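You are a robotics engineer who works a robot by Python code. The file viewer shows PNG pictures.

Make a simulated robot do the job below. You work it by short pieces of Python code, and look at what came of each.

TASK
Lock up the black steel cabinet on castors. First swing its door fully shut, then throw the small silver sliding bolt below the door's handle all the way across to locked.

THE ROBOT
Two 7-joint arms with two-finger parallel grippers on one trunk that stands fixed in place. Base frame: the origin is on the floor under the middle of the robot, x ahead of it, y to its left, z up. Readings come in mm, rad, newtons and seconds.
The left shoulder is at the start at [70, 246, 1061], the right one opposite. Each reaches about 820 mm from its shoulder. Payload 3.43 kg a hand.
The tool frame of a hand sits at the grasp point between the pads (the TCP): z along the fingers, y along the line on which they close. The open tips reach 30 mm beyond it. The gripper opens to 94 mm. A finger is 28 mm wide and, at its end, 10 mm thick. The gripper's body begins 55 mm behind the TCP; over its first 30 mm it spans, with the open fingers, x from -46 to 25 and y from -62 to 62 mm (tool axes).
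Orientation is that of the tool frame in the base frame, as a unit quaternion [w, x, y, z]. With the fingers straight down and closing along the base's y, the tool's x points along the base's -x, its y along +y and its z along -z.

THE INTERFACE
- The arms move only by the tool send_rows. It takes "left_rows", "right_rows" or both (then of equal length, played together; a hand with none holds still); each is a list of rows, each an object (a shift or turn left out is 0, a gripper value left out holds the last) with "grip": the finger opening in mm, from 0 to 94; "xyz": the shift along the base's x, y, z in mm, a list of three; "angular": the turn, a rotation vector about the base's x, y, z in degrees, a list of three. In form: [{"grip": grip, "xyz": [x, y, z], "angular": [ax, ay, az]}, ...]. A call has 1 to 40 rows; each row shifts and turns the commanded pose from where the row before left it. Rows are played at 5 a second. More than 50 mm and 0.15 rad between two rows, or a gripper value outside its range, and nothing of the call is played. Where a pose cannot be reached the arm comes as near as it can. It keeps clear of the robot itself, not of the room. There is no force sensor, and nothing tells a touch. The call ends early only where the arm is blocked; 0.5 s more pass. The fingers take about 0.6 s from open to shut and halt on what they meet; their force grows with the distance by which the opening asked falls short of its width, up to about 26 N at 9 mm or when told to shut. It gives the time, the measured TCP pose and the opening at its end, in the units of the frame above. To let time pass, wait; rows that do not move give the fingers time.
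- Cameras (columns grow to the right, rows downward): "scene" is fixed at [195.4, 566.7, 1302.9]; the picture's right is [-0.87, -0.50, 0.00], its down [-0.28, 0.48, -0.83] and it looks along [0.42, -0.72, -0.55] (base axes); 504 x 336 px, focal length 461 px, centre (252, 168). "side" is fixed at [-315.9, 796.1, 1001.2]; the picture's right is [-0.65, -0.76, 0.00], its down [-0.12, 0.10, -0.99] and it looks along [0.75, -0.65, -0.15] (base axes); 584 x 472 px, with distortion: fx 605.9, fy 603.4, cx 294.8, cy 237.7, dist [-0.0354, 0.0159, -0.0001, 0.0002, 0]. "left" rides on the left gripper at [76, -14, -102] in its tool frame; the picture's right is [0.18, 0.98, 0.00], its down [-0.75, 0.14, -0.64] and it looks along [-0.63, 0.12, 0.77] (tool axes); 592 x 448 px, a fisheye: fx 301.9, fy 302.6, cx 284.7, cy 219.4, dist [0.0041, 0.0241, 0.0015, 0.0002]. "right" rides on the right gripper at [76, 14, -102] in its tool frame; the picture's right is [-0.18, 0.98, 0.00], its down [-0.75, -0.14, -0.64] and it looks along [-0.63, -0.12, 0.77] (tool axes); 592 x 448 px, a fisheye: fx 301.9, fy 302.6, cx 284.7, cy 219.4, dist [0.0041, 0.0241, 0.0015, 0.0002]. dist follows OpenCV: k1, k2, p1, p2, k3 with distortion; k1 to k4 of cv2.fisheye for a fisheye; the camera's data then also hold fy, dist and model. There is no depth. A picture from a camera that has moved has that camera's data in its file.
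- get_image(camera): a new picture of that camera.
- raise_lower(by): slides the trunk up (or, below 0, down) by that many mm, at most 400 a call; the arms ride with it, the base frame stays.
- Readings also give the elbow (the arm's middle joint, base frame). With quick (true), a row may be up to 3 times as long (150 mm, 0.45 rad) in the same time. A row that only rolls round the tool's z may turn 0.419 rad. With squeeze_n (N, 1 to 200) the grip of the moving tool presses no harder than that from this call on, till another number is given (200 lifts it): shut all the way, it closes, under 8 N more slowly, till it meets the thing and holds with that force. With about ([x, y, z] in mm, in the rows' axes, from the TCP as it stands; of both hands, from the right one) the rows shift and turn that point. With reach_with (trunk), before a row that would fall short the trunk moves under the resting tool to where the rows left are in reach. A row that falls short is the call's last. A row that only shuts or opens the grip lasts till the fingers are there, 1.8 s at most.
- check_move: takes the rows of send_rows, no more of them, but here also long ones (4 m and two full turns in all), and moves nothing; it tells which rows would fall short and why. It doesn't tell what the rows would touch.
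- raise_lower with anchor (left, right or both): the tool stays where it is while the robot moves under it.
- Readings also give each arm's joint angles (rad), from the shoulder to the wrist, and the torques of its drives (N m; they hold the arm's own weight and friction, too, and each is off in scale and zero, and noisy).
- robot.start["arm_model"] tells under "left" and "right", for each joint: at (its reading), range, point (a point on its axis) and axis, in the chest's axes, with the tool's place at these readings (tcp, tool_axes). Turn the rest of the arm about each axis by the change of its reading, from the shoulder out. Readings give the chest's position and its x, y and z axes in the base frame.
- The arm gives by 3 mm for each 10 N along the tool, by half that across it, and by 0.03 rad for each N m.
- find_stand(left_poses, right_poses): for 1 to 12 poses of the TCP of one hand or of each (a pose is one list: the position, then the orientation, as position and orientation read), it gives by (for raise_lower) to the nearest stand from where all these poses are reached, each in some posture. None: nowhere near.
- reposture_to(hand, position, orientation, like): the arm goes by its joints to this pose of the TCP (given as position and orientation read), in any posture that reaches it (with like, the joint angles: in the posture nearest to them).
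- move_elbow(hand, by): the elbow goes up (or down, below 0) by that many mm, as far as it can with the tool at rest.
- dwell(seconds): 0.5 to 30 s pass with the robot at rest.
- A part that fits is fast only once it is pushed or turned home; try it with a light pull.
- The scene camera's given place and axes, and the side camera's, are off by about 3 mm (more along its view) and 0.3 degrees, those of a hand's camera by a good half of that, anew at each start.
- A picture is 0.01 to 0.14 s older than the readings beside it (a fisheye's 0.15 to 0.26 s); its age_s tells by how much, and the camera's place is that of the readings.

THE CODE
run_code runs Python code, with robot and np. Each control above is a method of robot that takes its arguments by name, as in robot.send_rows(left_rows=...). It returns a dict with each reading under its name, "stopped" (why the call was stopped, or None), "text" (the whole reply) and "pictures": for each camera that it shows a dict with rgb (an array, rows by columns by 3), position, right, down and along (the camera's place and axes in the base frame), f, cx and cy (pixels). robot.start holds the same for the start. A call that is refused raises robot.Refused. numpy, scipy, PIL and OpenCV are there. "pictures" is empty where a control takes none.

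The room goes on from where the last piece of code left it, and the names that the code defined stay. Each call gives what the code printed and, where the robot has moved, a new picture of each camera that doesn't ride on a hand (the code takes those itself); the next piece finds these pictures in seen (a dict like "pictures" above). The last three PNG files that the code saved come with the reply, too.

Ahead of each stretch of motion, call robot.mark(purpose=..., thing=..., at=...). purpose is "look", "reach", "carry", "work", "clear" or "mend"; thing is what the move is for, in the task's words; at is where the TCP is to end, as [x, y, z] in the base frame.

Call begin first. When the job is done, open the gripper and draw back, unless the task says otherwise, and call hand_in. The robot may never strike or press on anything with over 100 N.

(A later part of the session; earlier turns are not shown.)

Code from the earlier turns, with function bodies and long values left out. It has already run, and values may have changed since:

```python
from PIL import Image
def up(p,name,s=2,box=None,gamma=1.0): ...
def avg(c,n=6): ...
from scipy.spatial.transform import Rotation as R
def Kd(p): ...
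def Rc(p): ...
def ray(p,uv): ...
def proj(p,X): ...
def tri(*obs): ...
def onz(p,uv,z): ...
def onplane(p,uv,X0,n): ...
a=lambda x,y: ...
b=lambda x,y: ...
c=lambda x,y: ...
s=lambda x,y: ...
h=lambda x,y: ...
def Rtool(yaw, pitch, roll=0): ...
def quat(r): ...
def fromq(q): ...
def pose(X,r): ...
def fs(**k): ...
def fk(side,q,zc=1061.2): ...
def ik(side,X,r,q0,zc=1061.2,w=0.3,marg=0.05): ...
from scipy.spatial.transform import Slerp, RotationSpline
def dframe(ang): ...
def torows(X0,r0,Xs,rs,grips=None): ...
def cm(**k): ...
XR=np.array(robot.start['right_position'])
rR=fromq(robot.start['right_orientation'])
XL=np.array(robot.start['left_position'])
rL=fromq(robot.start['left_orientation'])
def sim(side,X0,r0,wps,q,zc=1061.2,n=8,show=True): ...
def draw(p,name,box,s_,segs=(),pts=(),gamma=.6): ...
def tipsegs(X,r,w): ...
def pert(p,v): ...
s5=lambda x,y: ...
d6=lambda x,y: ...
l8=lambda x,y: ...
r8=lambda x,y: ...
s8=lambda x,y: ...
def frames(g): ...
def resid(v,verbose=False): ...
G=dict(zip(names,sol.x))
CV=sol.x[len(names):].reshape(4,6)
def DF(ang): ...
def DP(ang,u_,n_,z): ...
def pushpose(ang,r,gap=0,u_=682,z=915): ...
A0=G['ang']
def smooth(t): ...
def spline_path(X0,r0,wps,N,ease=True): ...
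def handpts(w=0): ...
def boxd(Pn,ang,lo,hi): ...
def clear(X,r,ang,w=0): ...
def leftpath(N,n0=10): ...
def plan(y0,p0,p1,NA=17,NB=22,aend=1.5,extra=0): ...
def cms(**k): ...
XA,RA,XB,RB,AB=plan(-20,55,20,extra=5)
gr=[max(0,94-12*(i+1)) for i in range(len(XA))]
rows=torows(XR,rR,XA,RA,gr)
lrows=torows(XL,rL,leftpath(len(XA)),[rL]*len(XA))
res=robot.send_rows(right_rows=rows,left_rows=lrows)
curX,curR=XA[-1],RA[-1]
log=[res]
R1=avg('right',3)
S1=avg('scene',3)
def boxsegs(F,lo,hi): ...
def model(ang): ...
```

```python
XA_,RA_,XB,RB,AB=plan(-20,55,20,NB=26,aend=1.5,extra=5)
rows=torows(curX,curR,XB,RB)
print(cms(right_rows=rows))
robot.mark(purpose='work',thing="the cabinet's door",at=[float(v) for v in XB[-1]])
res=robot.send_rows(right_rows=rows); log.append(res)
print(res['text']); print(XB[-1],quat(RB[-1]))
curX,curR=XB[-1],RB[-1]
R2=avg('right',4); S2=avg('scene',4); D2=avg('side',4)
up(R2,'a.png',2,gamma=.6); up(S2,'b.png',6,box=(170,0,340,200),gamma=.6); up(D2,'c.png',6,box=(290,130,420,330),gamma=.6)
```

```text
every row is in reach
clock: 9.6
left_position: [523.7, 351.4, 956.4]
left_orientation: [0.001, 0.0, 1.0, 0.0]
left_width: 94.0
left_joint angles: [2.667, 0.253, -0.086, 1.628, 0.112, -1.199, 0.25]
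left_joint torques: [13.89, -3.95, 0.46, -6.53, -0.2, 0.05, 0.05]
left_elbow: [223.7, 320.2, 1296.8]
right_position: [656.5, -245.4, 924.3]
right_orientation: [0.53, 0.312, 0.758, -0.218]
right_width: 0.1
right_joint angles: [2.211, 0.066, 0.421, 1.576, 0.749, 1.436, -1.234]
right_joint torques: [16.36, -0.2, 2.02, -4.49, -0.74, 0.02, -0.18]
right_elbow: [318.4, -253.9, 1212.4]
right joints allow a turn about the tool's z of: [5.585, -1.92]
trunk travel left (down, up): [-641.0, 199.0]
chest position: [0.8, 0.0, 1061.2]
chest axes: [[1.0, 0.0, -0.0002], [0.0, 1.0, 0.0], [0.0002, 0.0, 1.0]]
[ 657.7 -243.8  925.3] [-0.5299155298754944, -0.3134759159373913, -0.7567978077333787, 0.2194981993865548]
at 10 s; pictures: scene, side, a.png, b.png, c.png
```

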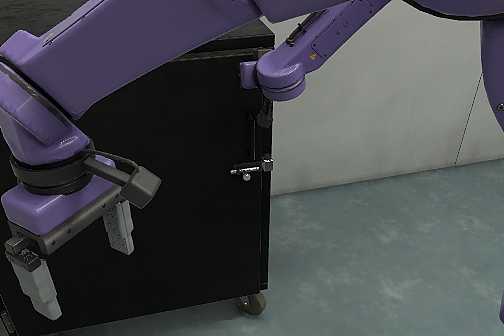

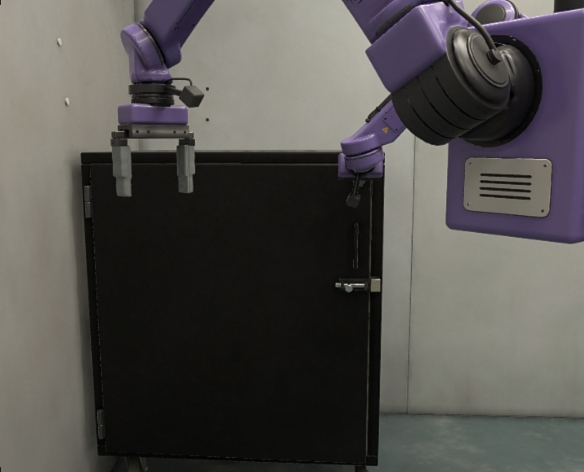

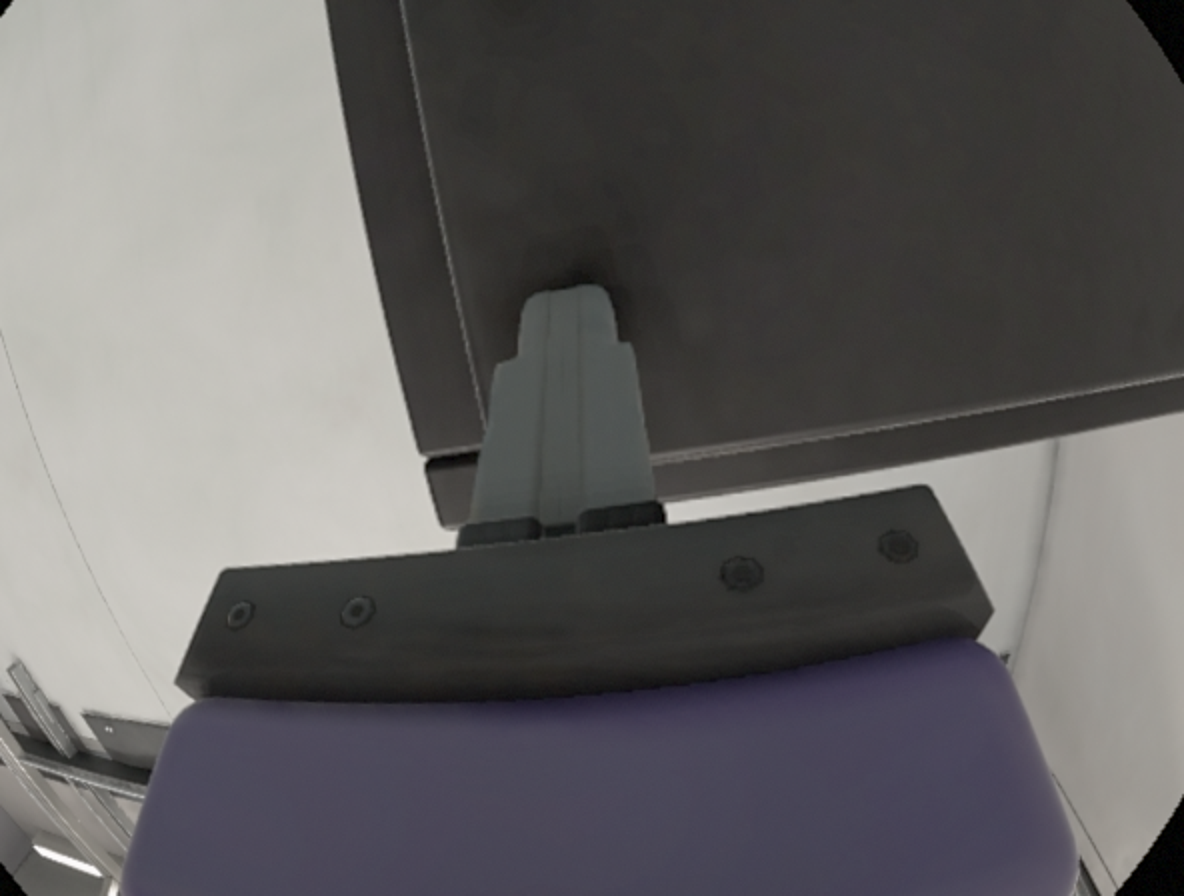

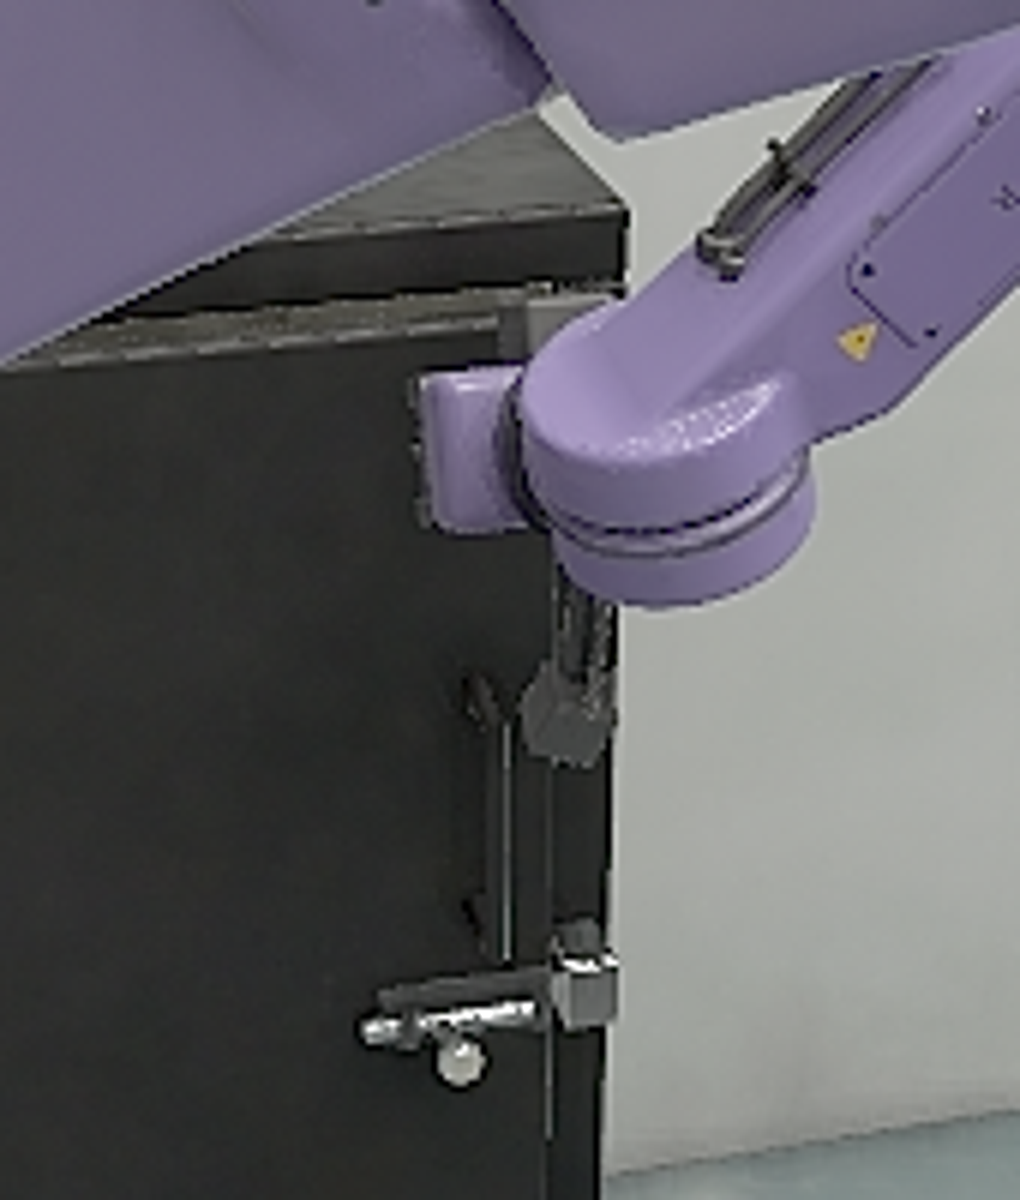

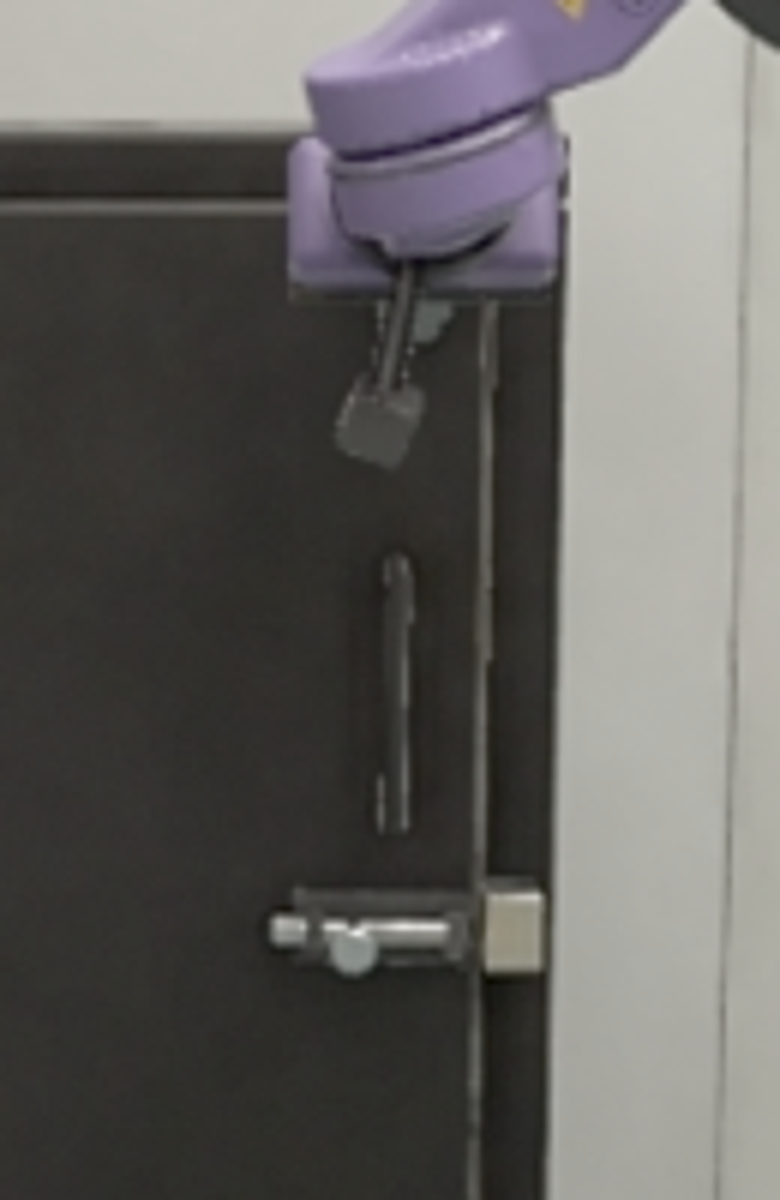

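```python
Sc=pert(S2,CV[0]); Dc=pert(D2,CV[1])
i1=draw(Sc,None,(220,135,290,195),12,*model(1.5)); i2=draw(Sc,None,(220,135,290,195),12)
im=Image.new('RGB',(1680,720)); im.paste(i1,(0,0)); im.paste(i2,(840,0)); im.save('a.png')
draw(R2,'b.png',(140,0,592,280),3,*model(1.5))
i1=draw(Sc,None,(40,265,290,336),6,*model(1.5)); i2=draw(Sc,None,(40,265,290,336),6)
im=Image.new('RGB',(1500,852)); im.paste(i1,(0,0)); im.paste(i2,(0,426)); im.save('c.png')
```

```text
at 10 s; pictures: a.png, b.png, c.png
```

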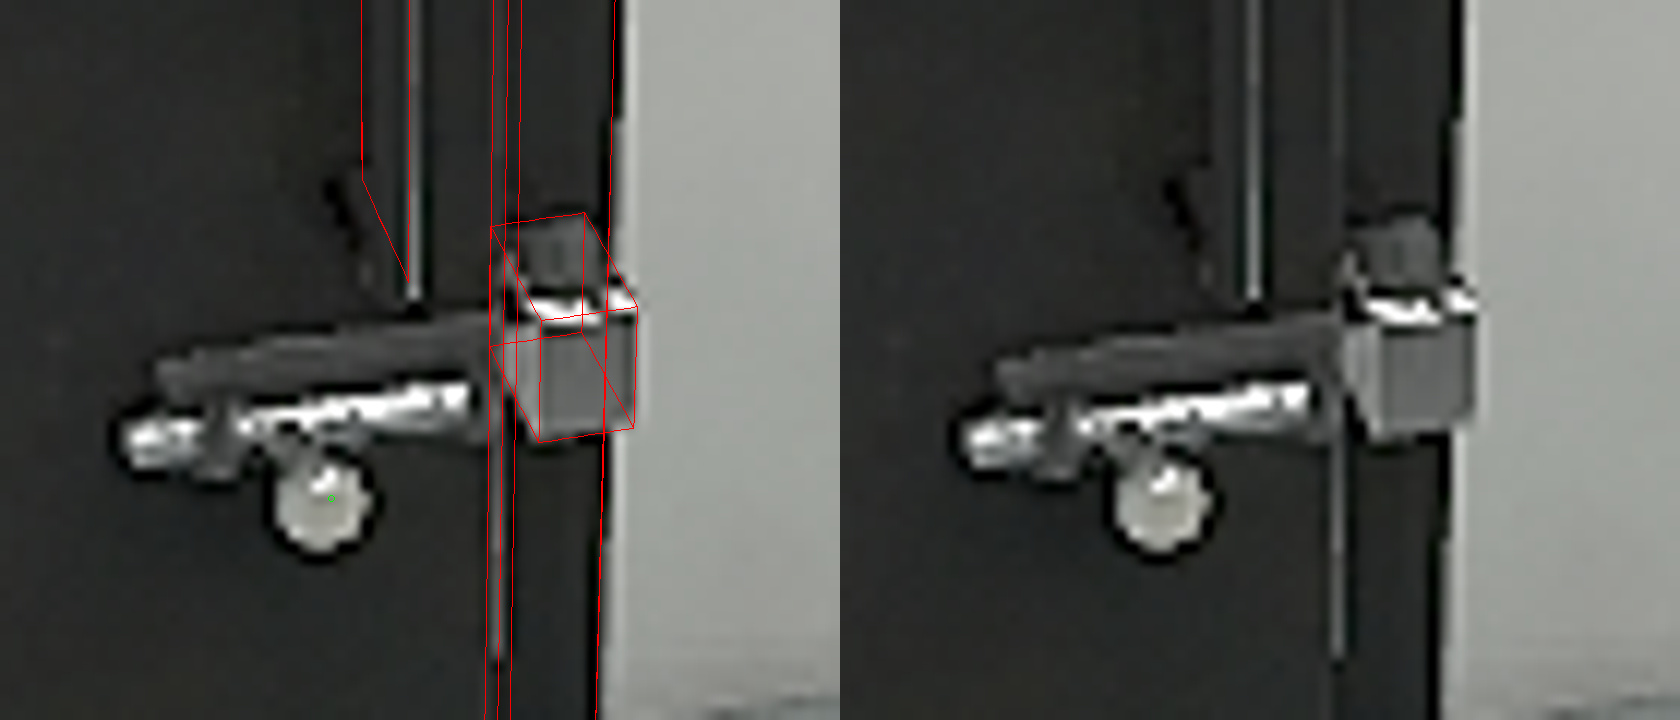

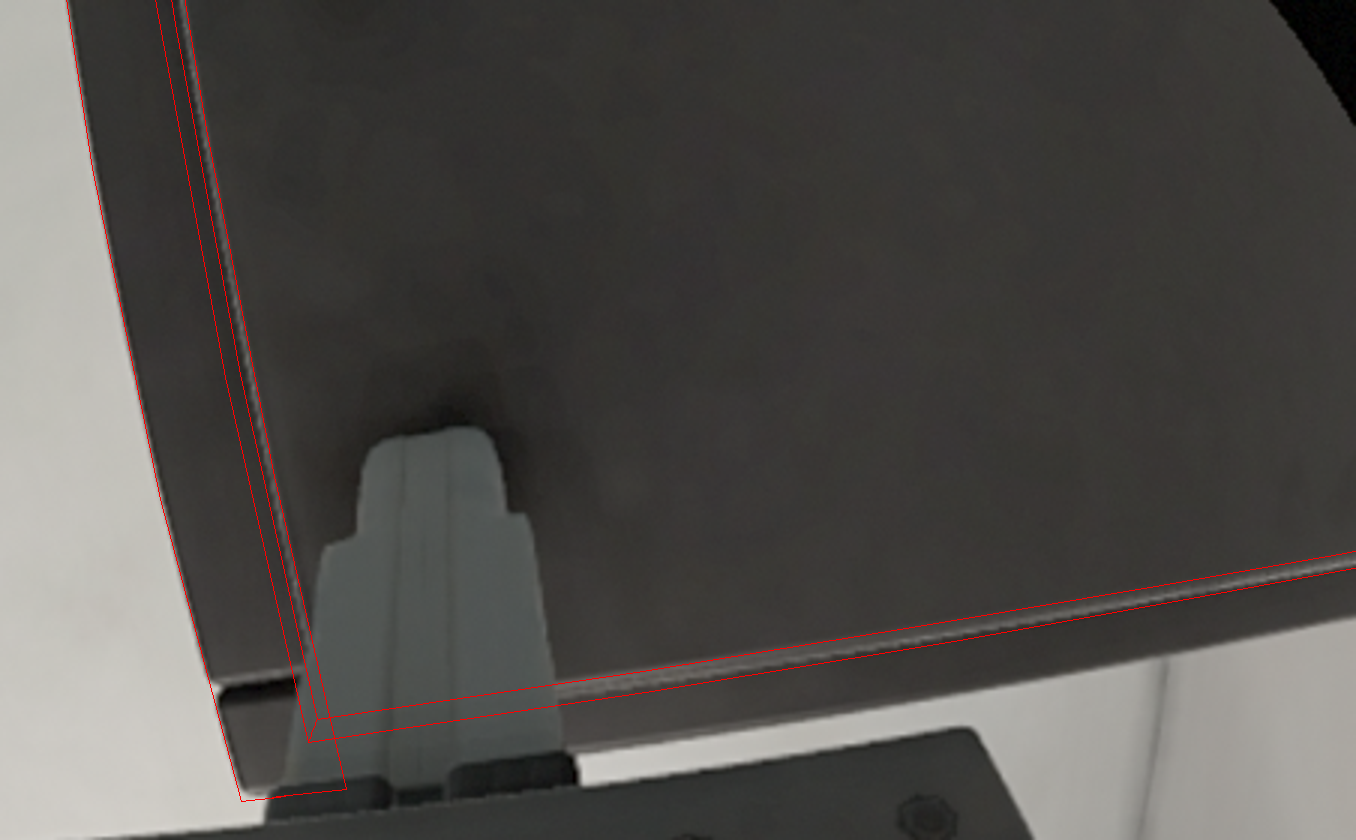

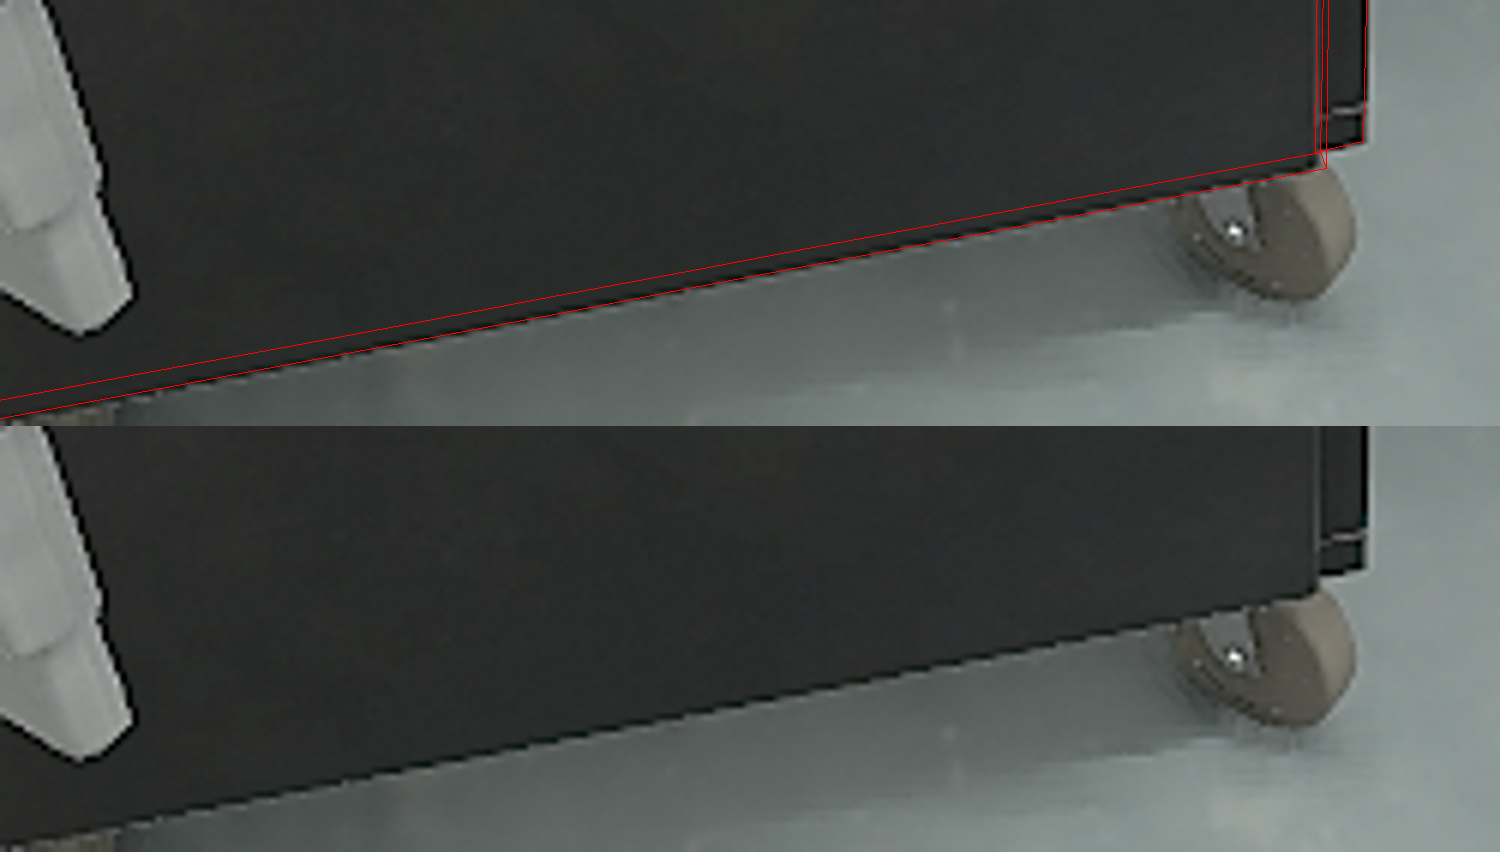

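```python
def go(Xs,Rs=None,grips=None,**k):
    global curX,curR
    if Rs is None: Rs=[curR]*len(Xs)
    rows=torows(curX,curR,Xs,Rs,grips)
    res=robot.send_rows(right_rows=rows,**k); log.append(res)
    curX,curR=np.array(Xs[-1],float),Rs[-1]
    X=np.array(res['right_position']); u,n=DF(0)
    print('stopped',res['stopped'],'t',res['clock'],'X',X,'err u,n,z',np.array([(X-curX)@u,(X-curX)@n,(X-curX)[2]]),'rot err',np.degrees((fromq(res['right_orientation'])*curR.inv()).as_rotvec()),'w',res['right_width'])
    print(' q',res['right_joint angles'],'tau',res['right_joint torques'])
    return res
def line(X1,N,ease=True,X0=None):
    X0=curX if X0 is None else X0
    t=np.linspace(0,1,N+1)[1:]
    if ease: t=.35*t+.65*smooth(t)
    return [X0+(np.array(X1)-X0)*ti for ti in t]
Xe=pushpose(0,curR,gap=-3)
robot.mark(purpose='work',thing="the cabinet's door",at=[float(v) for v in Xe])
t=np.cumsum([4,4.5,4,3,2.5,2,1.5]); t/=t[-1]
res=go([curX+(Xe-curX)*ti for ti in t])
R3=avg('right',4); S3=avg('scene',4); D3=avg('side',4)
Sc=pert(S3,CV[0])
i1=draw(Sc,None,(220,135,290,195),12,*model(0)); i2=draw(Sc,None,(220,135,290,195),12)
im=Image.new('RGB',(1680,720)); im.paste(i1,(0,0)); im.paste(i2,(840,0)); im.save('a.png')
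draw(R3,'b.png',(140,0,592,280),3,*model(0))
i1=draw(Sc,None,(40,265,290,336),6,*model(0)); i2=draw(Sc,None,(40,265,290,336),6)
im=Image.new('RGB',(1500,852)); im.paste(i1,(0,0)); im.paste(i2,(0,426)); im.save('c.png')
```

```text
stopped None t 11.3 X [ 666.9 -252.9  925.8] err u,n,z [-0.7  8.1  0.5] rot err [0.  0.2 0.2] w 0.1
 q [2.194, 0.086, 0.412, 1.539, 0.749, 1.405, -1.251] tau [19.97, 3.98, -2.72, -10.31, -2.25, 0.1, -0.16]
at 11 s; pictures: scene, side, a.png, b.png, c.png
```

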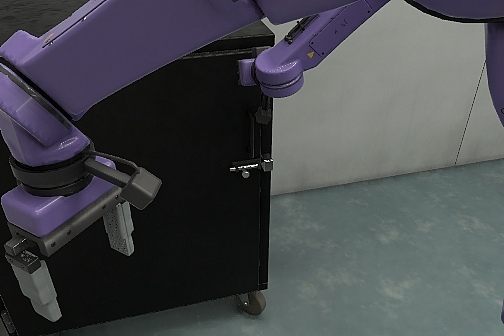

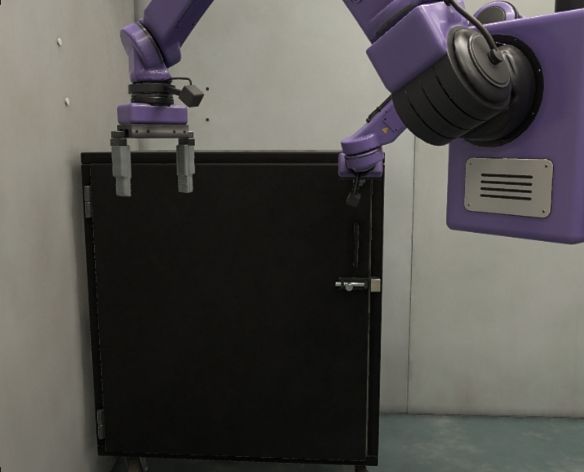

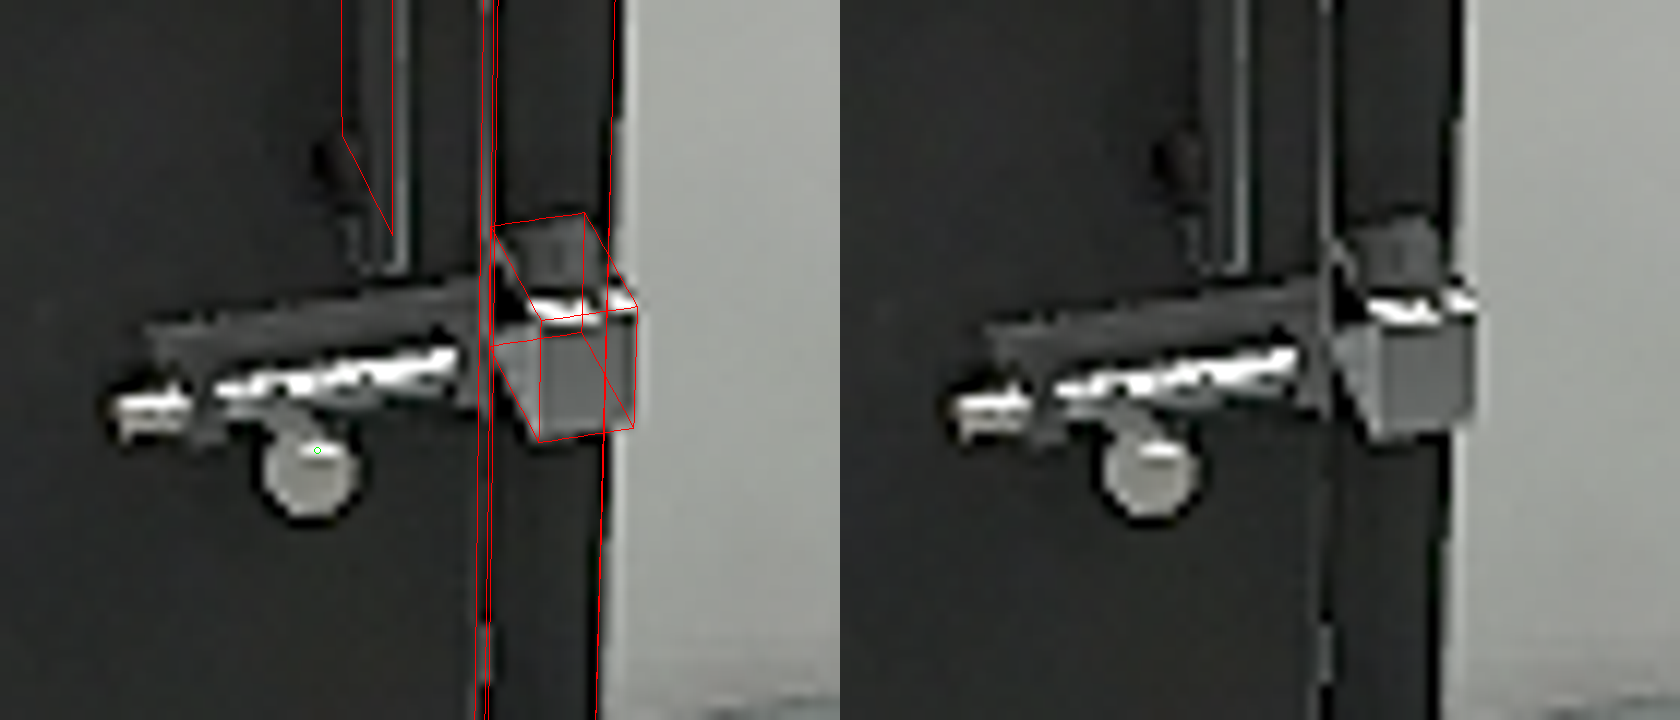

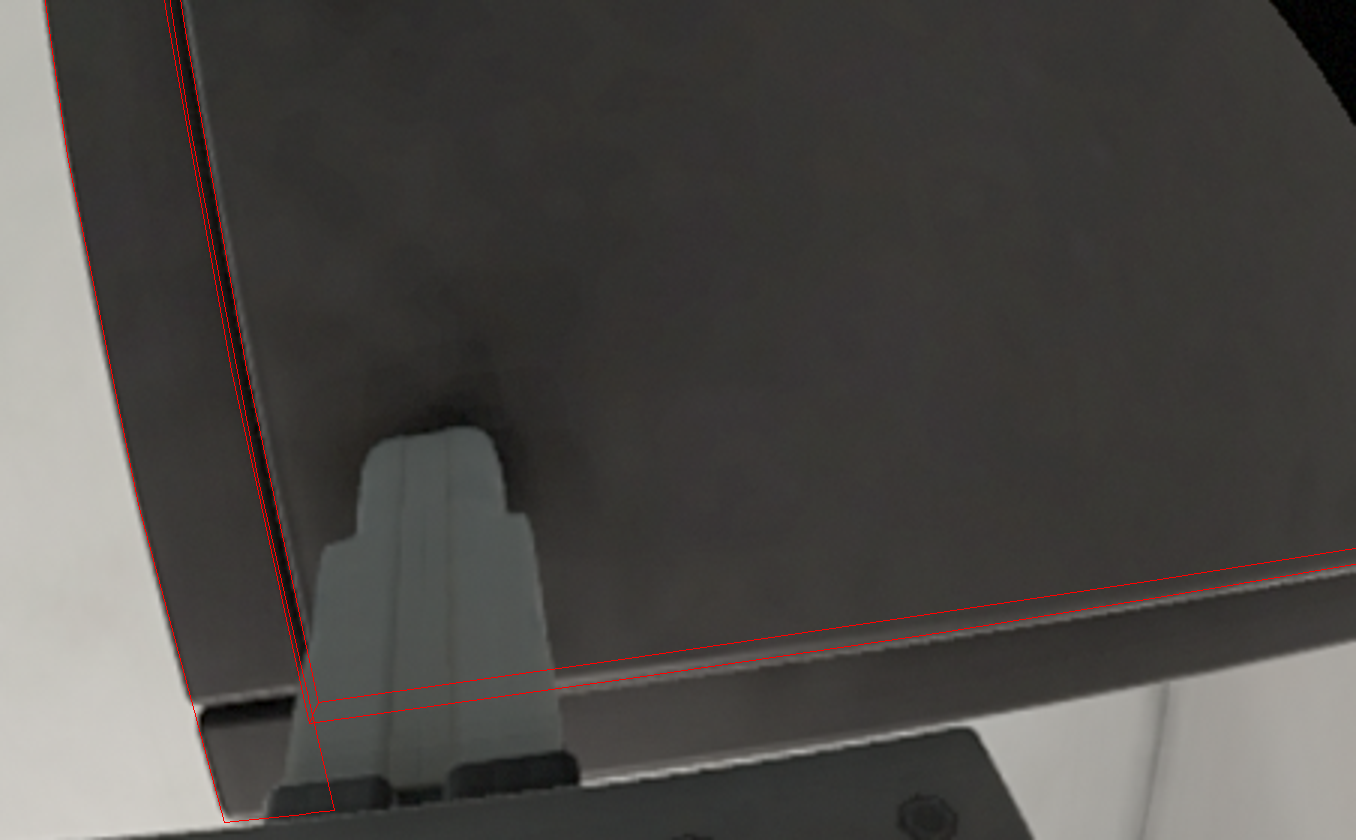

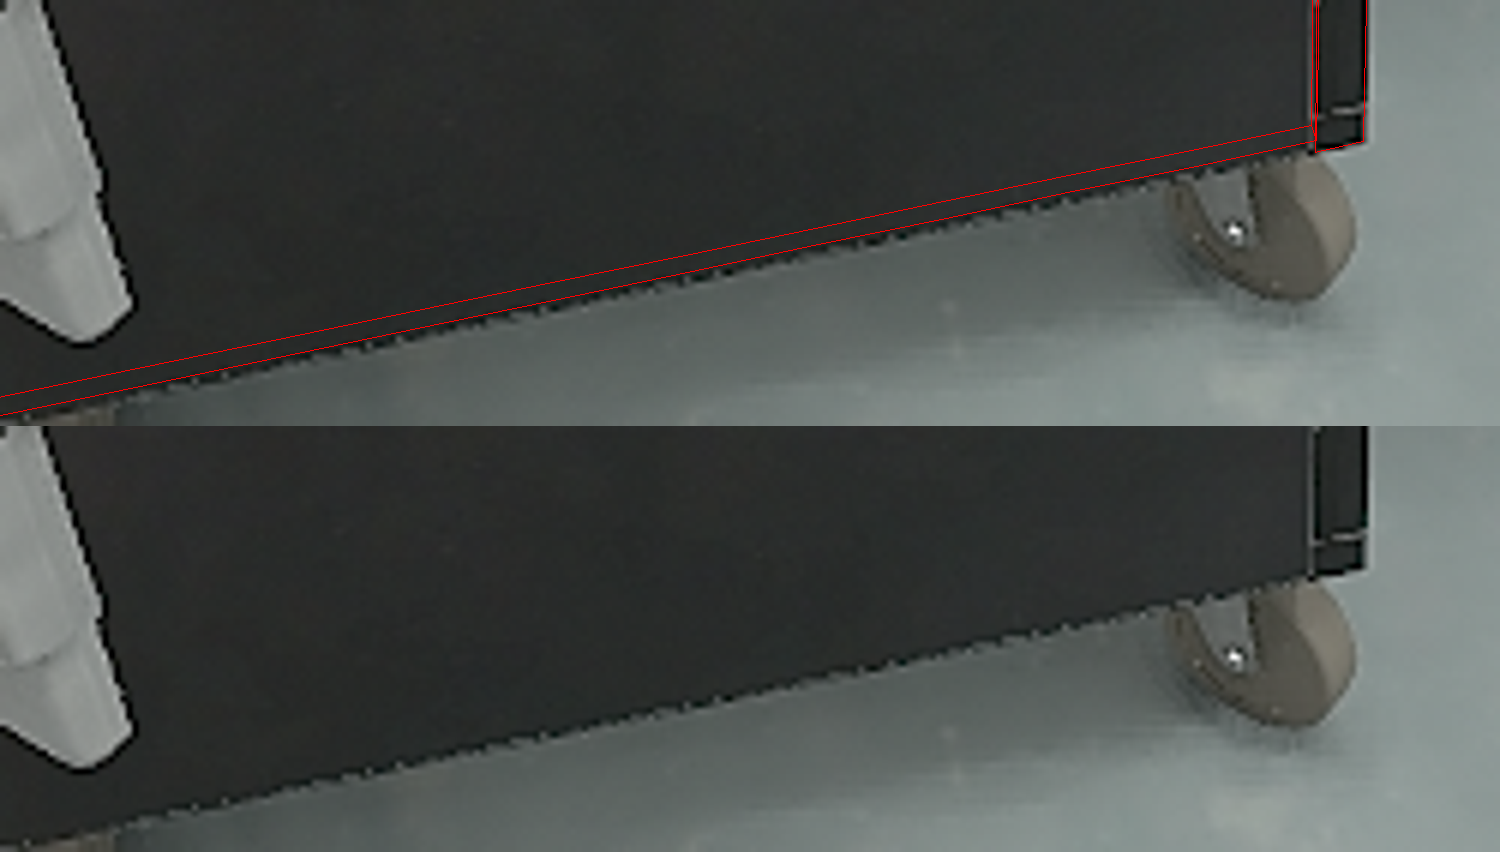

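```python
i1=draw(S2,None,(160,25,280,75),12,gamma=.5); i2=draw(S3,None,(160,25,280,75),12,gamma=.5)
im=Image.new('RGB',(1440,1200)); im.paste(i1,(0,0)); im.paste(i2,(0,600)); im.save('a.png')
up(R3,'b.png',2,gamma=.55)
up(S3,'c.png',5,box=(0,240,290,336),gamma=.5)
print(log[-1]['text'])
```

```text
clock: 11.3
left_position: [522.0, 354.2, 956.3]
left_orientation: [0.002, 0.0, 1.0, -0.001]
left_width: 94.0
left_joint angles: [2.667, 0.253, -0.084, 1.628, 0.112, -1.199, 0.25]
left_joint torques: [13.48, -4.39, 0.57, -6.54, -0.18, 0.05, 0.05]
left_elbow: [221.9, 319.6, 1296.4]
right_position: [666.9, -252.9, 925.8]
right_orientation: [0.529, 0.312, 0.759, -0.219]
right_width: 0.1
right_joint angles: [2.194, 0.086, 0.412, 1.539, 0.749, 1.405, -1.251]
right_joint torques: [19.97, 3.98, -2.72, -10.31, -2.25, 0.1, -0.16]
right_elbow: [323.0, -257.5, 1204.9]
right joints allow a turn about the tool's z of: [5.585, -1.92]
trunk travel left (down, up): [-641.0, 199.0]
chest position: [-1.4, 0.1, 1060.5]
chest axes: [[1.0, 0.0005, 0.0018], [-0.0005, 1.0, -0.0017], [-0.0018, 0.0017, 1.0]]
at 11 s; pictures: a.png, b.png, c.png
```

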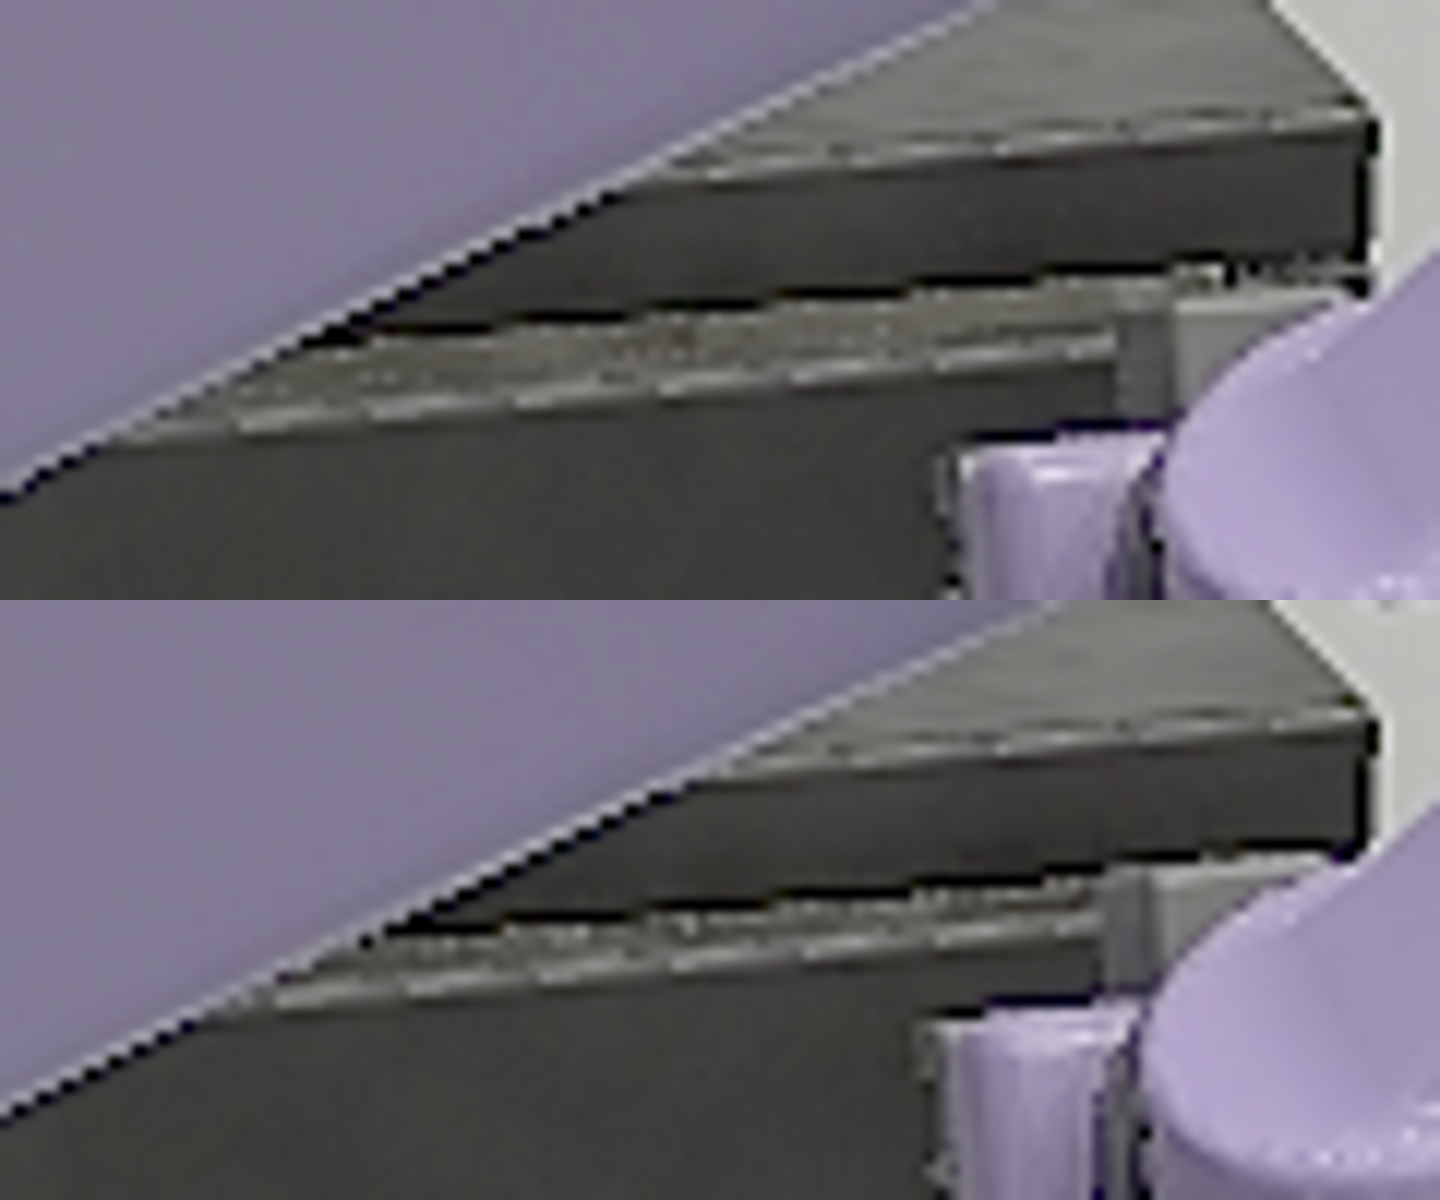

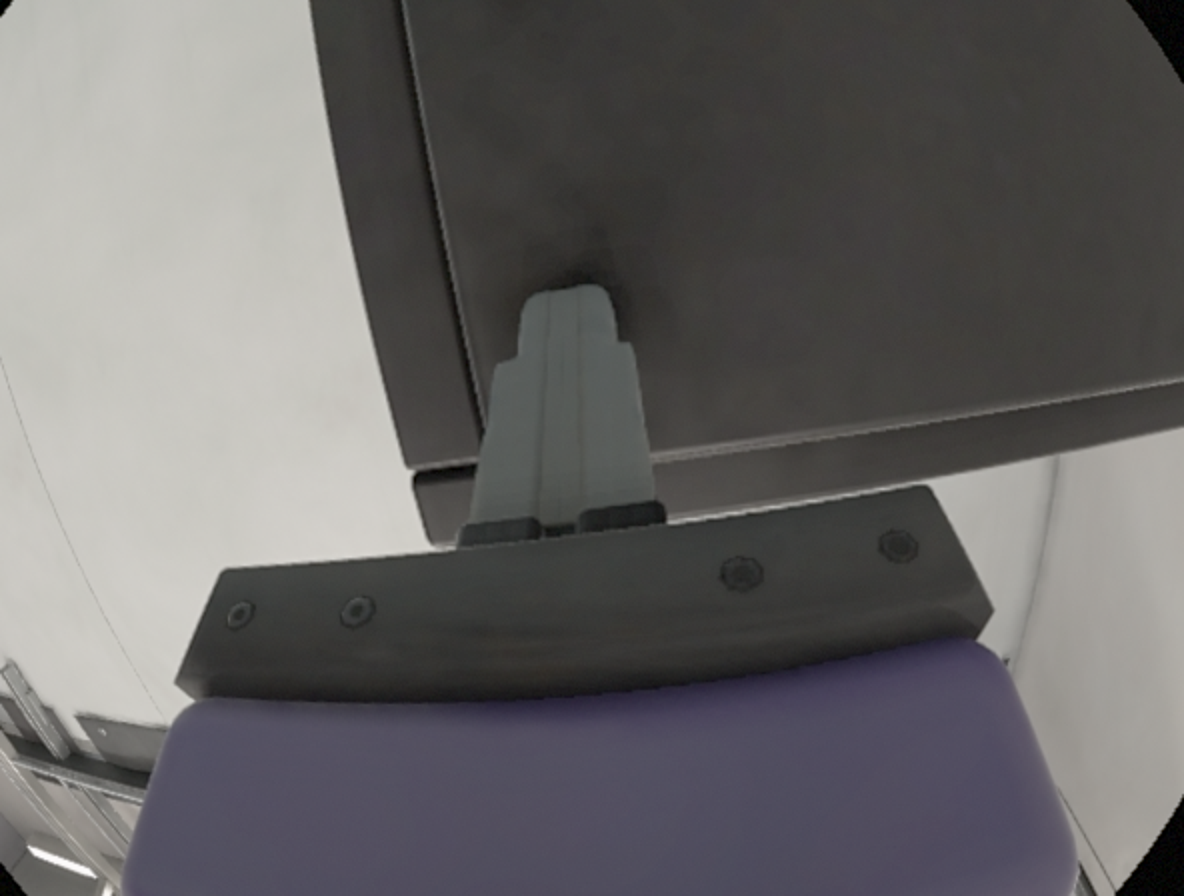

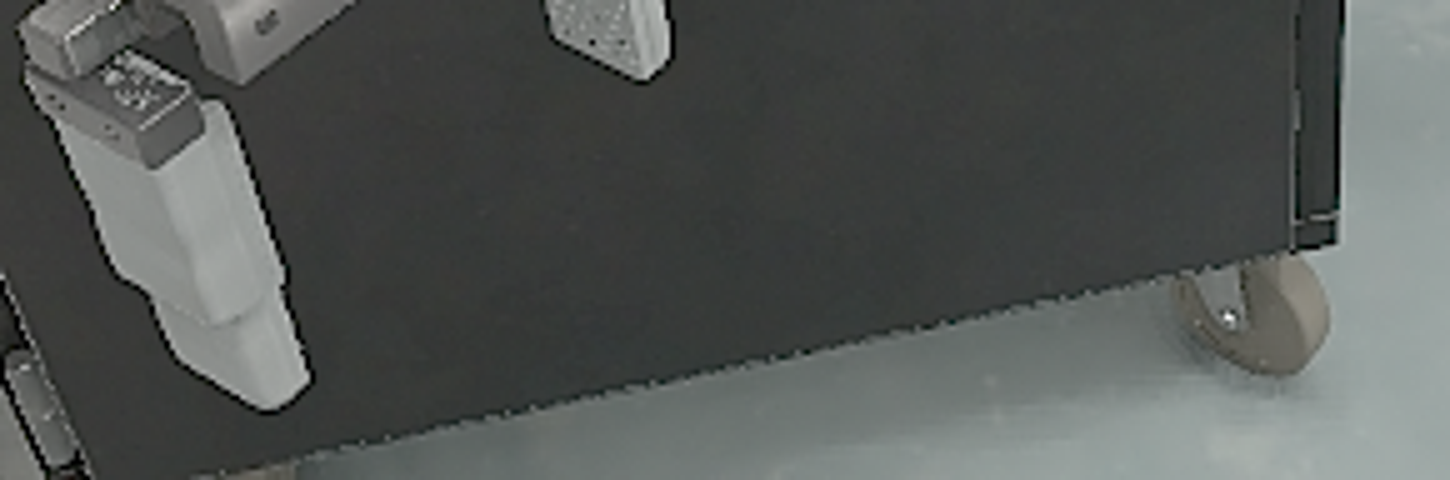

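```python
u,n=DF(0); SH=5.0   # shut door stands this far outside the first model
rk=Rtool(-45,0,180)
Xpre=DP(0,G['ku'],90+30,925)
N=8
Xs=line(Xpre,N); sl=Slerp([0,1],R.concatenate([curR,rk]))
tt=[0,0.03,0.15,0.35,0.58,0.78,0.93,1]
Rs=[sl(t) for t in tt]; gr=[0,0,10,22,34,42,42,42]
print(cms(right_rows=torows(curX,curR,Xs,Rs,gr)))
Xknob=DP(0,G['ku'],G['kn']+SH,G['kz'])
robot.mark(purpose='reach',thing='the sliding bolt',at=[float(v) for v in Xknob+21*n])
res=go(Xs,Rs,gr)
S4=avg('scene',4)
i1=draw(S3,None,(220,135,290,195),12); i2=draw(S4,None,(220,135,290,195),12)
im=Image.new('RGB',(1680,720)); im.paste(i1,(0,0)); im.paste(i2,(840,0)); im.save('a.png')
R4=avg('right',4); up(R4,'b.png',2,gamma=.55)
```

```text
every row is in reach
stopped None t 13.4 X [ 624.8 -191.1  925.3] err u,n,z [ 1.8 -0.6  0.3] rot err [ 0.1 -0.2  0.3] w 42.4
 q [2.154, -0.229, 0.339, 1.593, 0.578, 1.791, -1.122] tau [15.86, 1.38, 0.25, -3.43, -0.51, 0.3, -0.27]
at 13 s; pictures: scene, side, a.png, b.png
```

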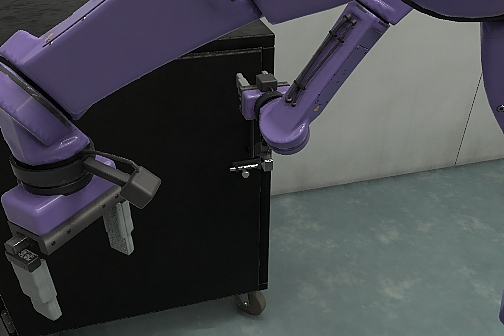

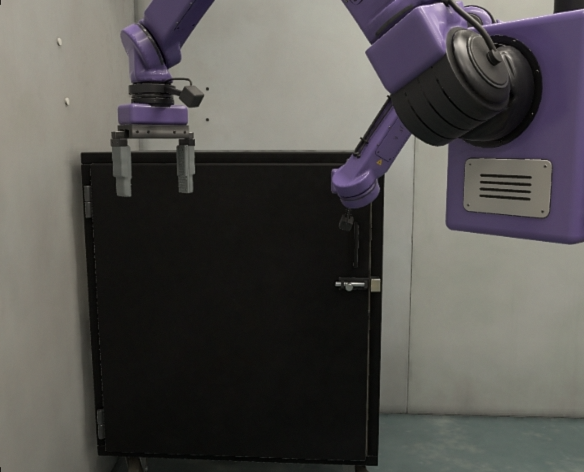

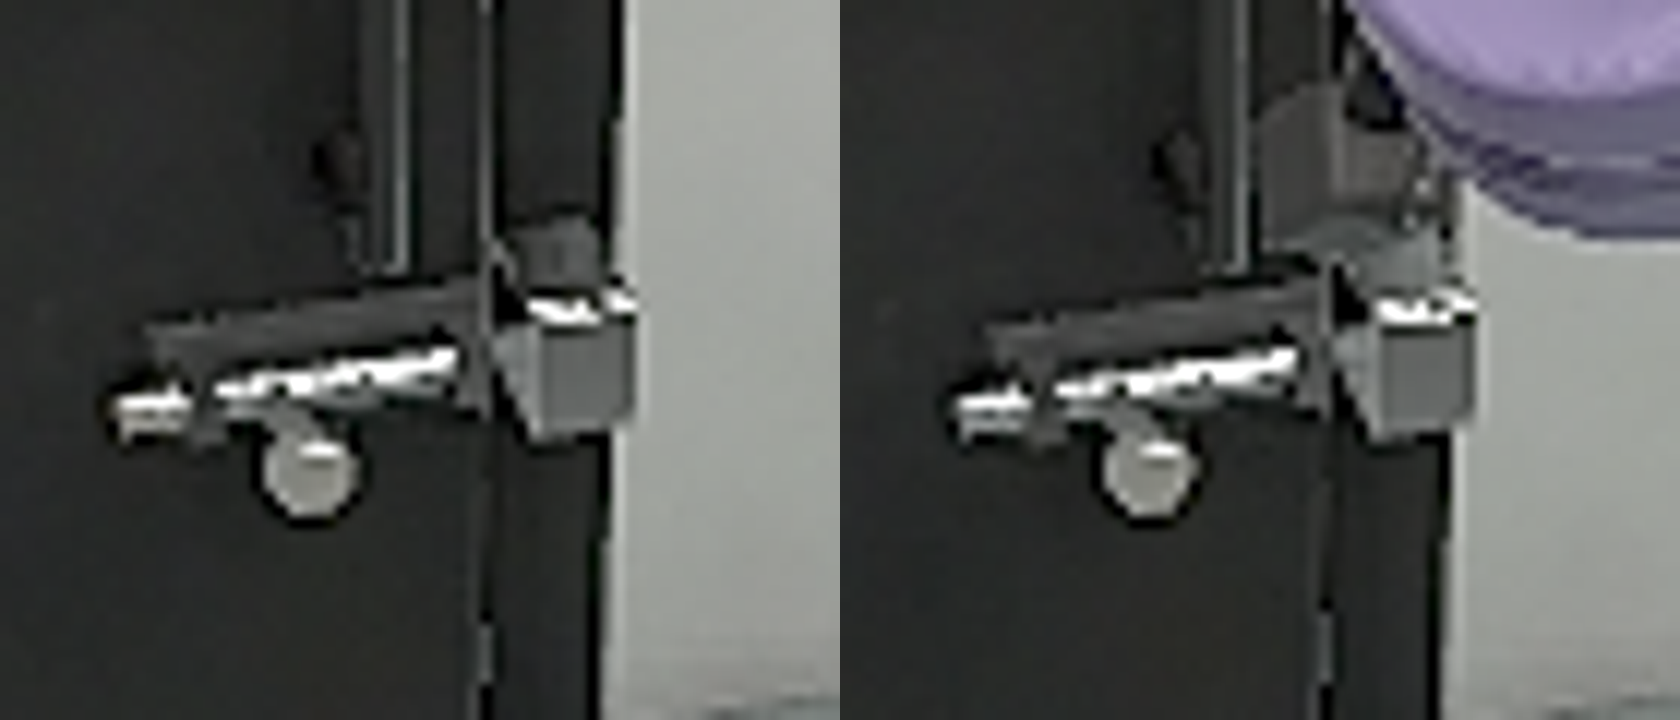

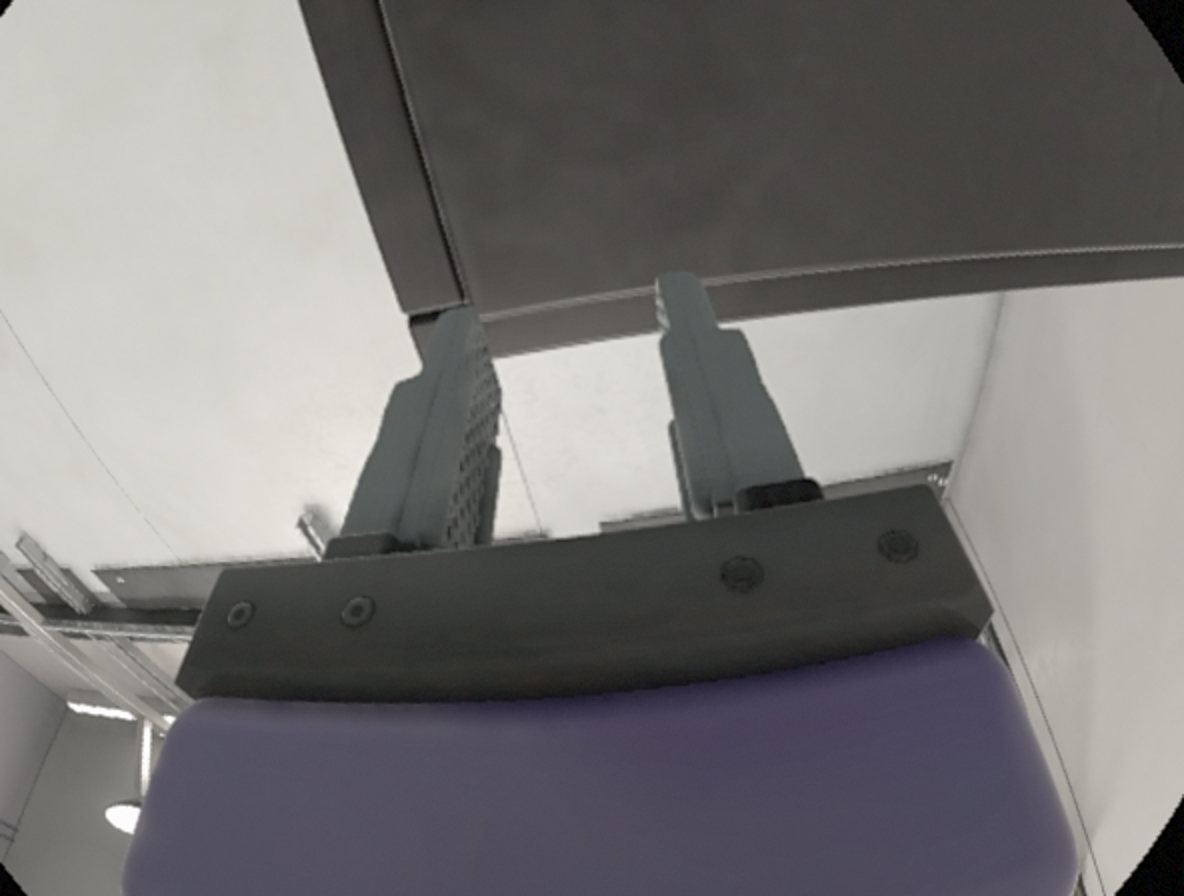

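```python
res=robot.raise_lower(by=-265); log.append(res); print(res['text'])
curX=curX-[0,0,265]
R5=avg('right',6); S5=avg('scene',4); D5=avg('side',4)
up(R5,'a.png',2,gamma=.55)
draw(R5,'b.png',(180,20,380,200),7,pts=[Xknob])
up(S5,'c.png',10,box=(210,120,320,240),gamma=.6)
```

```text
clock: 17.3
left_position: [522.9, 352.2, 692.8]
left_orientation: [0.001, 0.0, 1.0, 0.0]
left_width: 94.0
left_joint angles: [2.665, 0.26, -0.08, 1.628, 0.103, -1.197, 0.255]
left_joint torques: [13.62, -3.29, 0.55, -6.17, -0.26, 0.1, 0.0]
left_elbow: [224.5, 322.3, 1031.2]
right_position: [624.5, -190.7, 661.6]
right_orientation: [0.655, 0.269, 0.653, -0.268]
right_width: 42.4
right_joint angles: [2.147, -0.227, 0.34, 1.588, 0.571, 1.796, -1.127]
right_joint torques: [15.43, 1.83, -0.07, -4.34, -0.58, 0.28, -0.14]
right_elbow: [320.9, -173.3, 926.3]
trunk travel left (down, up): [-376.0, 464.0]
chest position: [-0.8, 0.4, 797.6]
chest axes: [[1.0, 0.0, -0.0002], [0.0, 1.0, -0.0001], [0.0002, 0.0001, 1.0]]
at 17 s; pictures: scene, side, a.png, b.png, c.png
```

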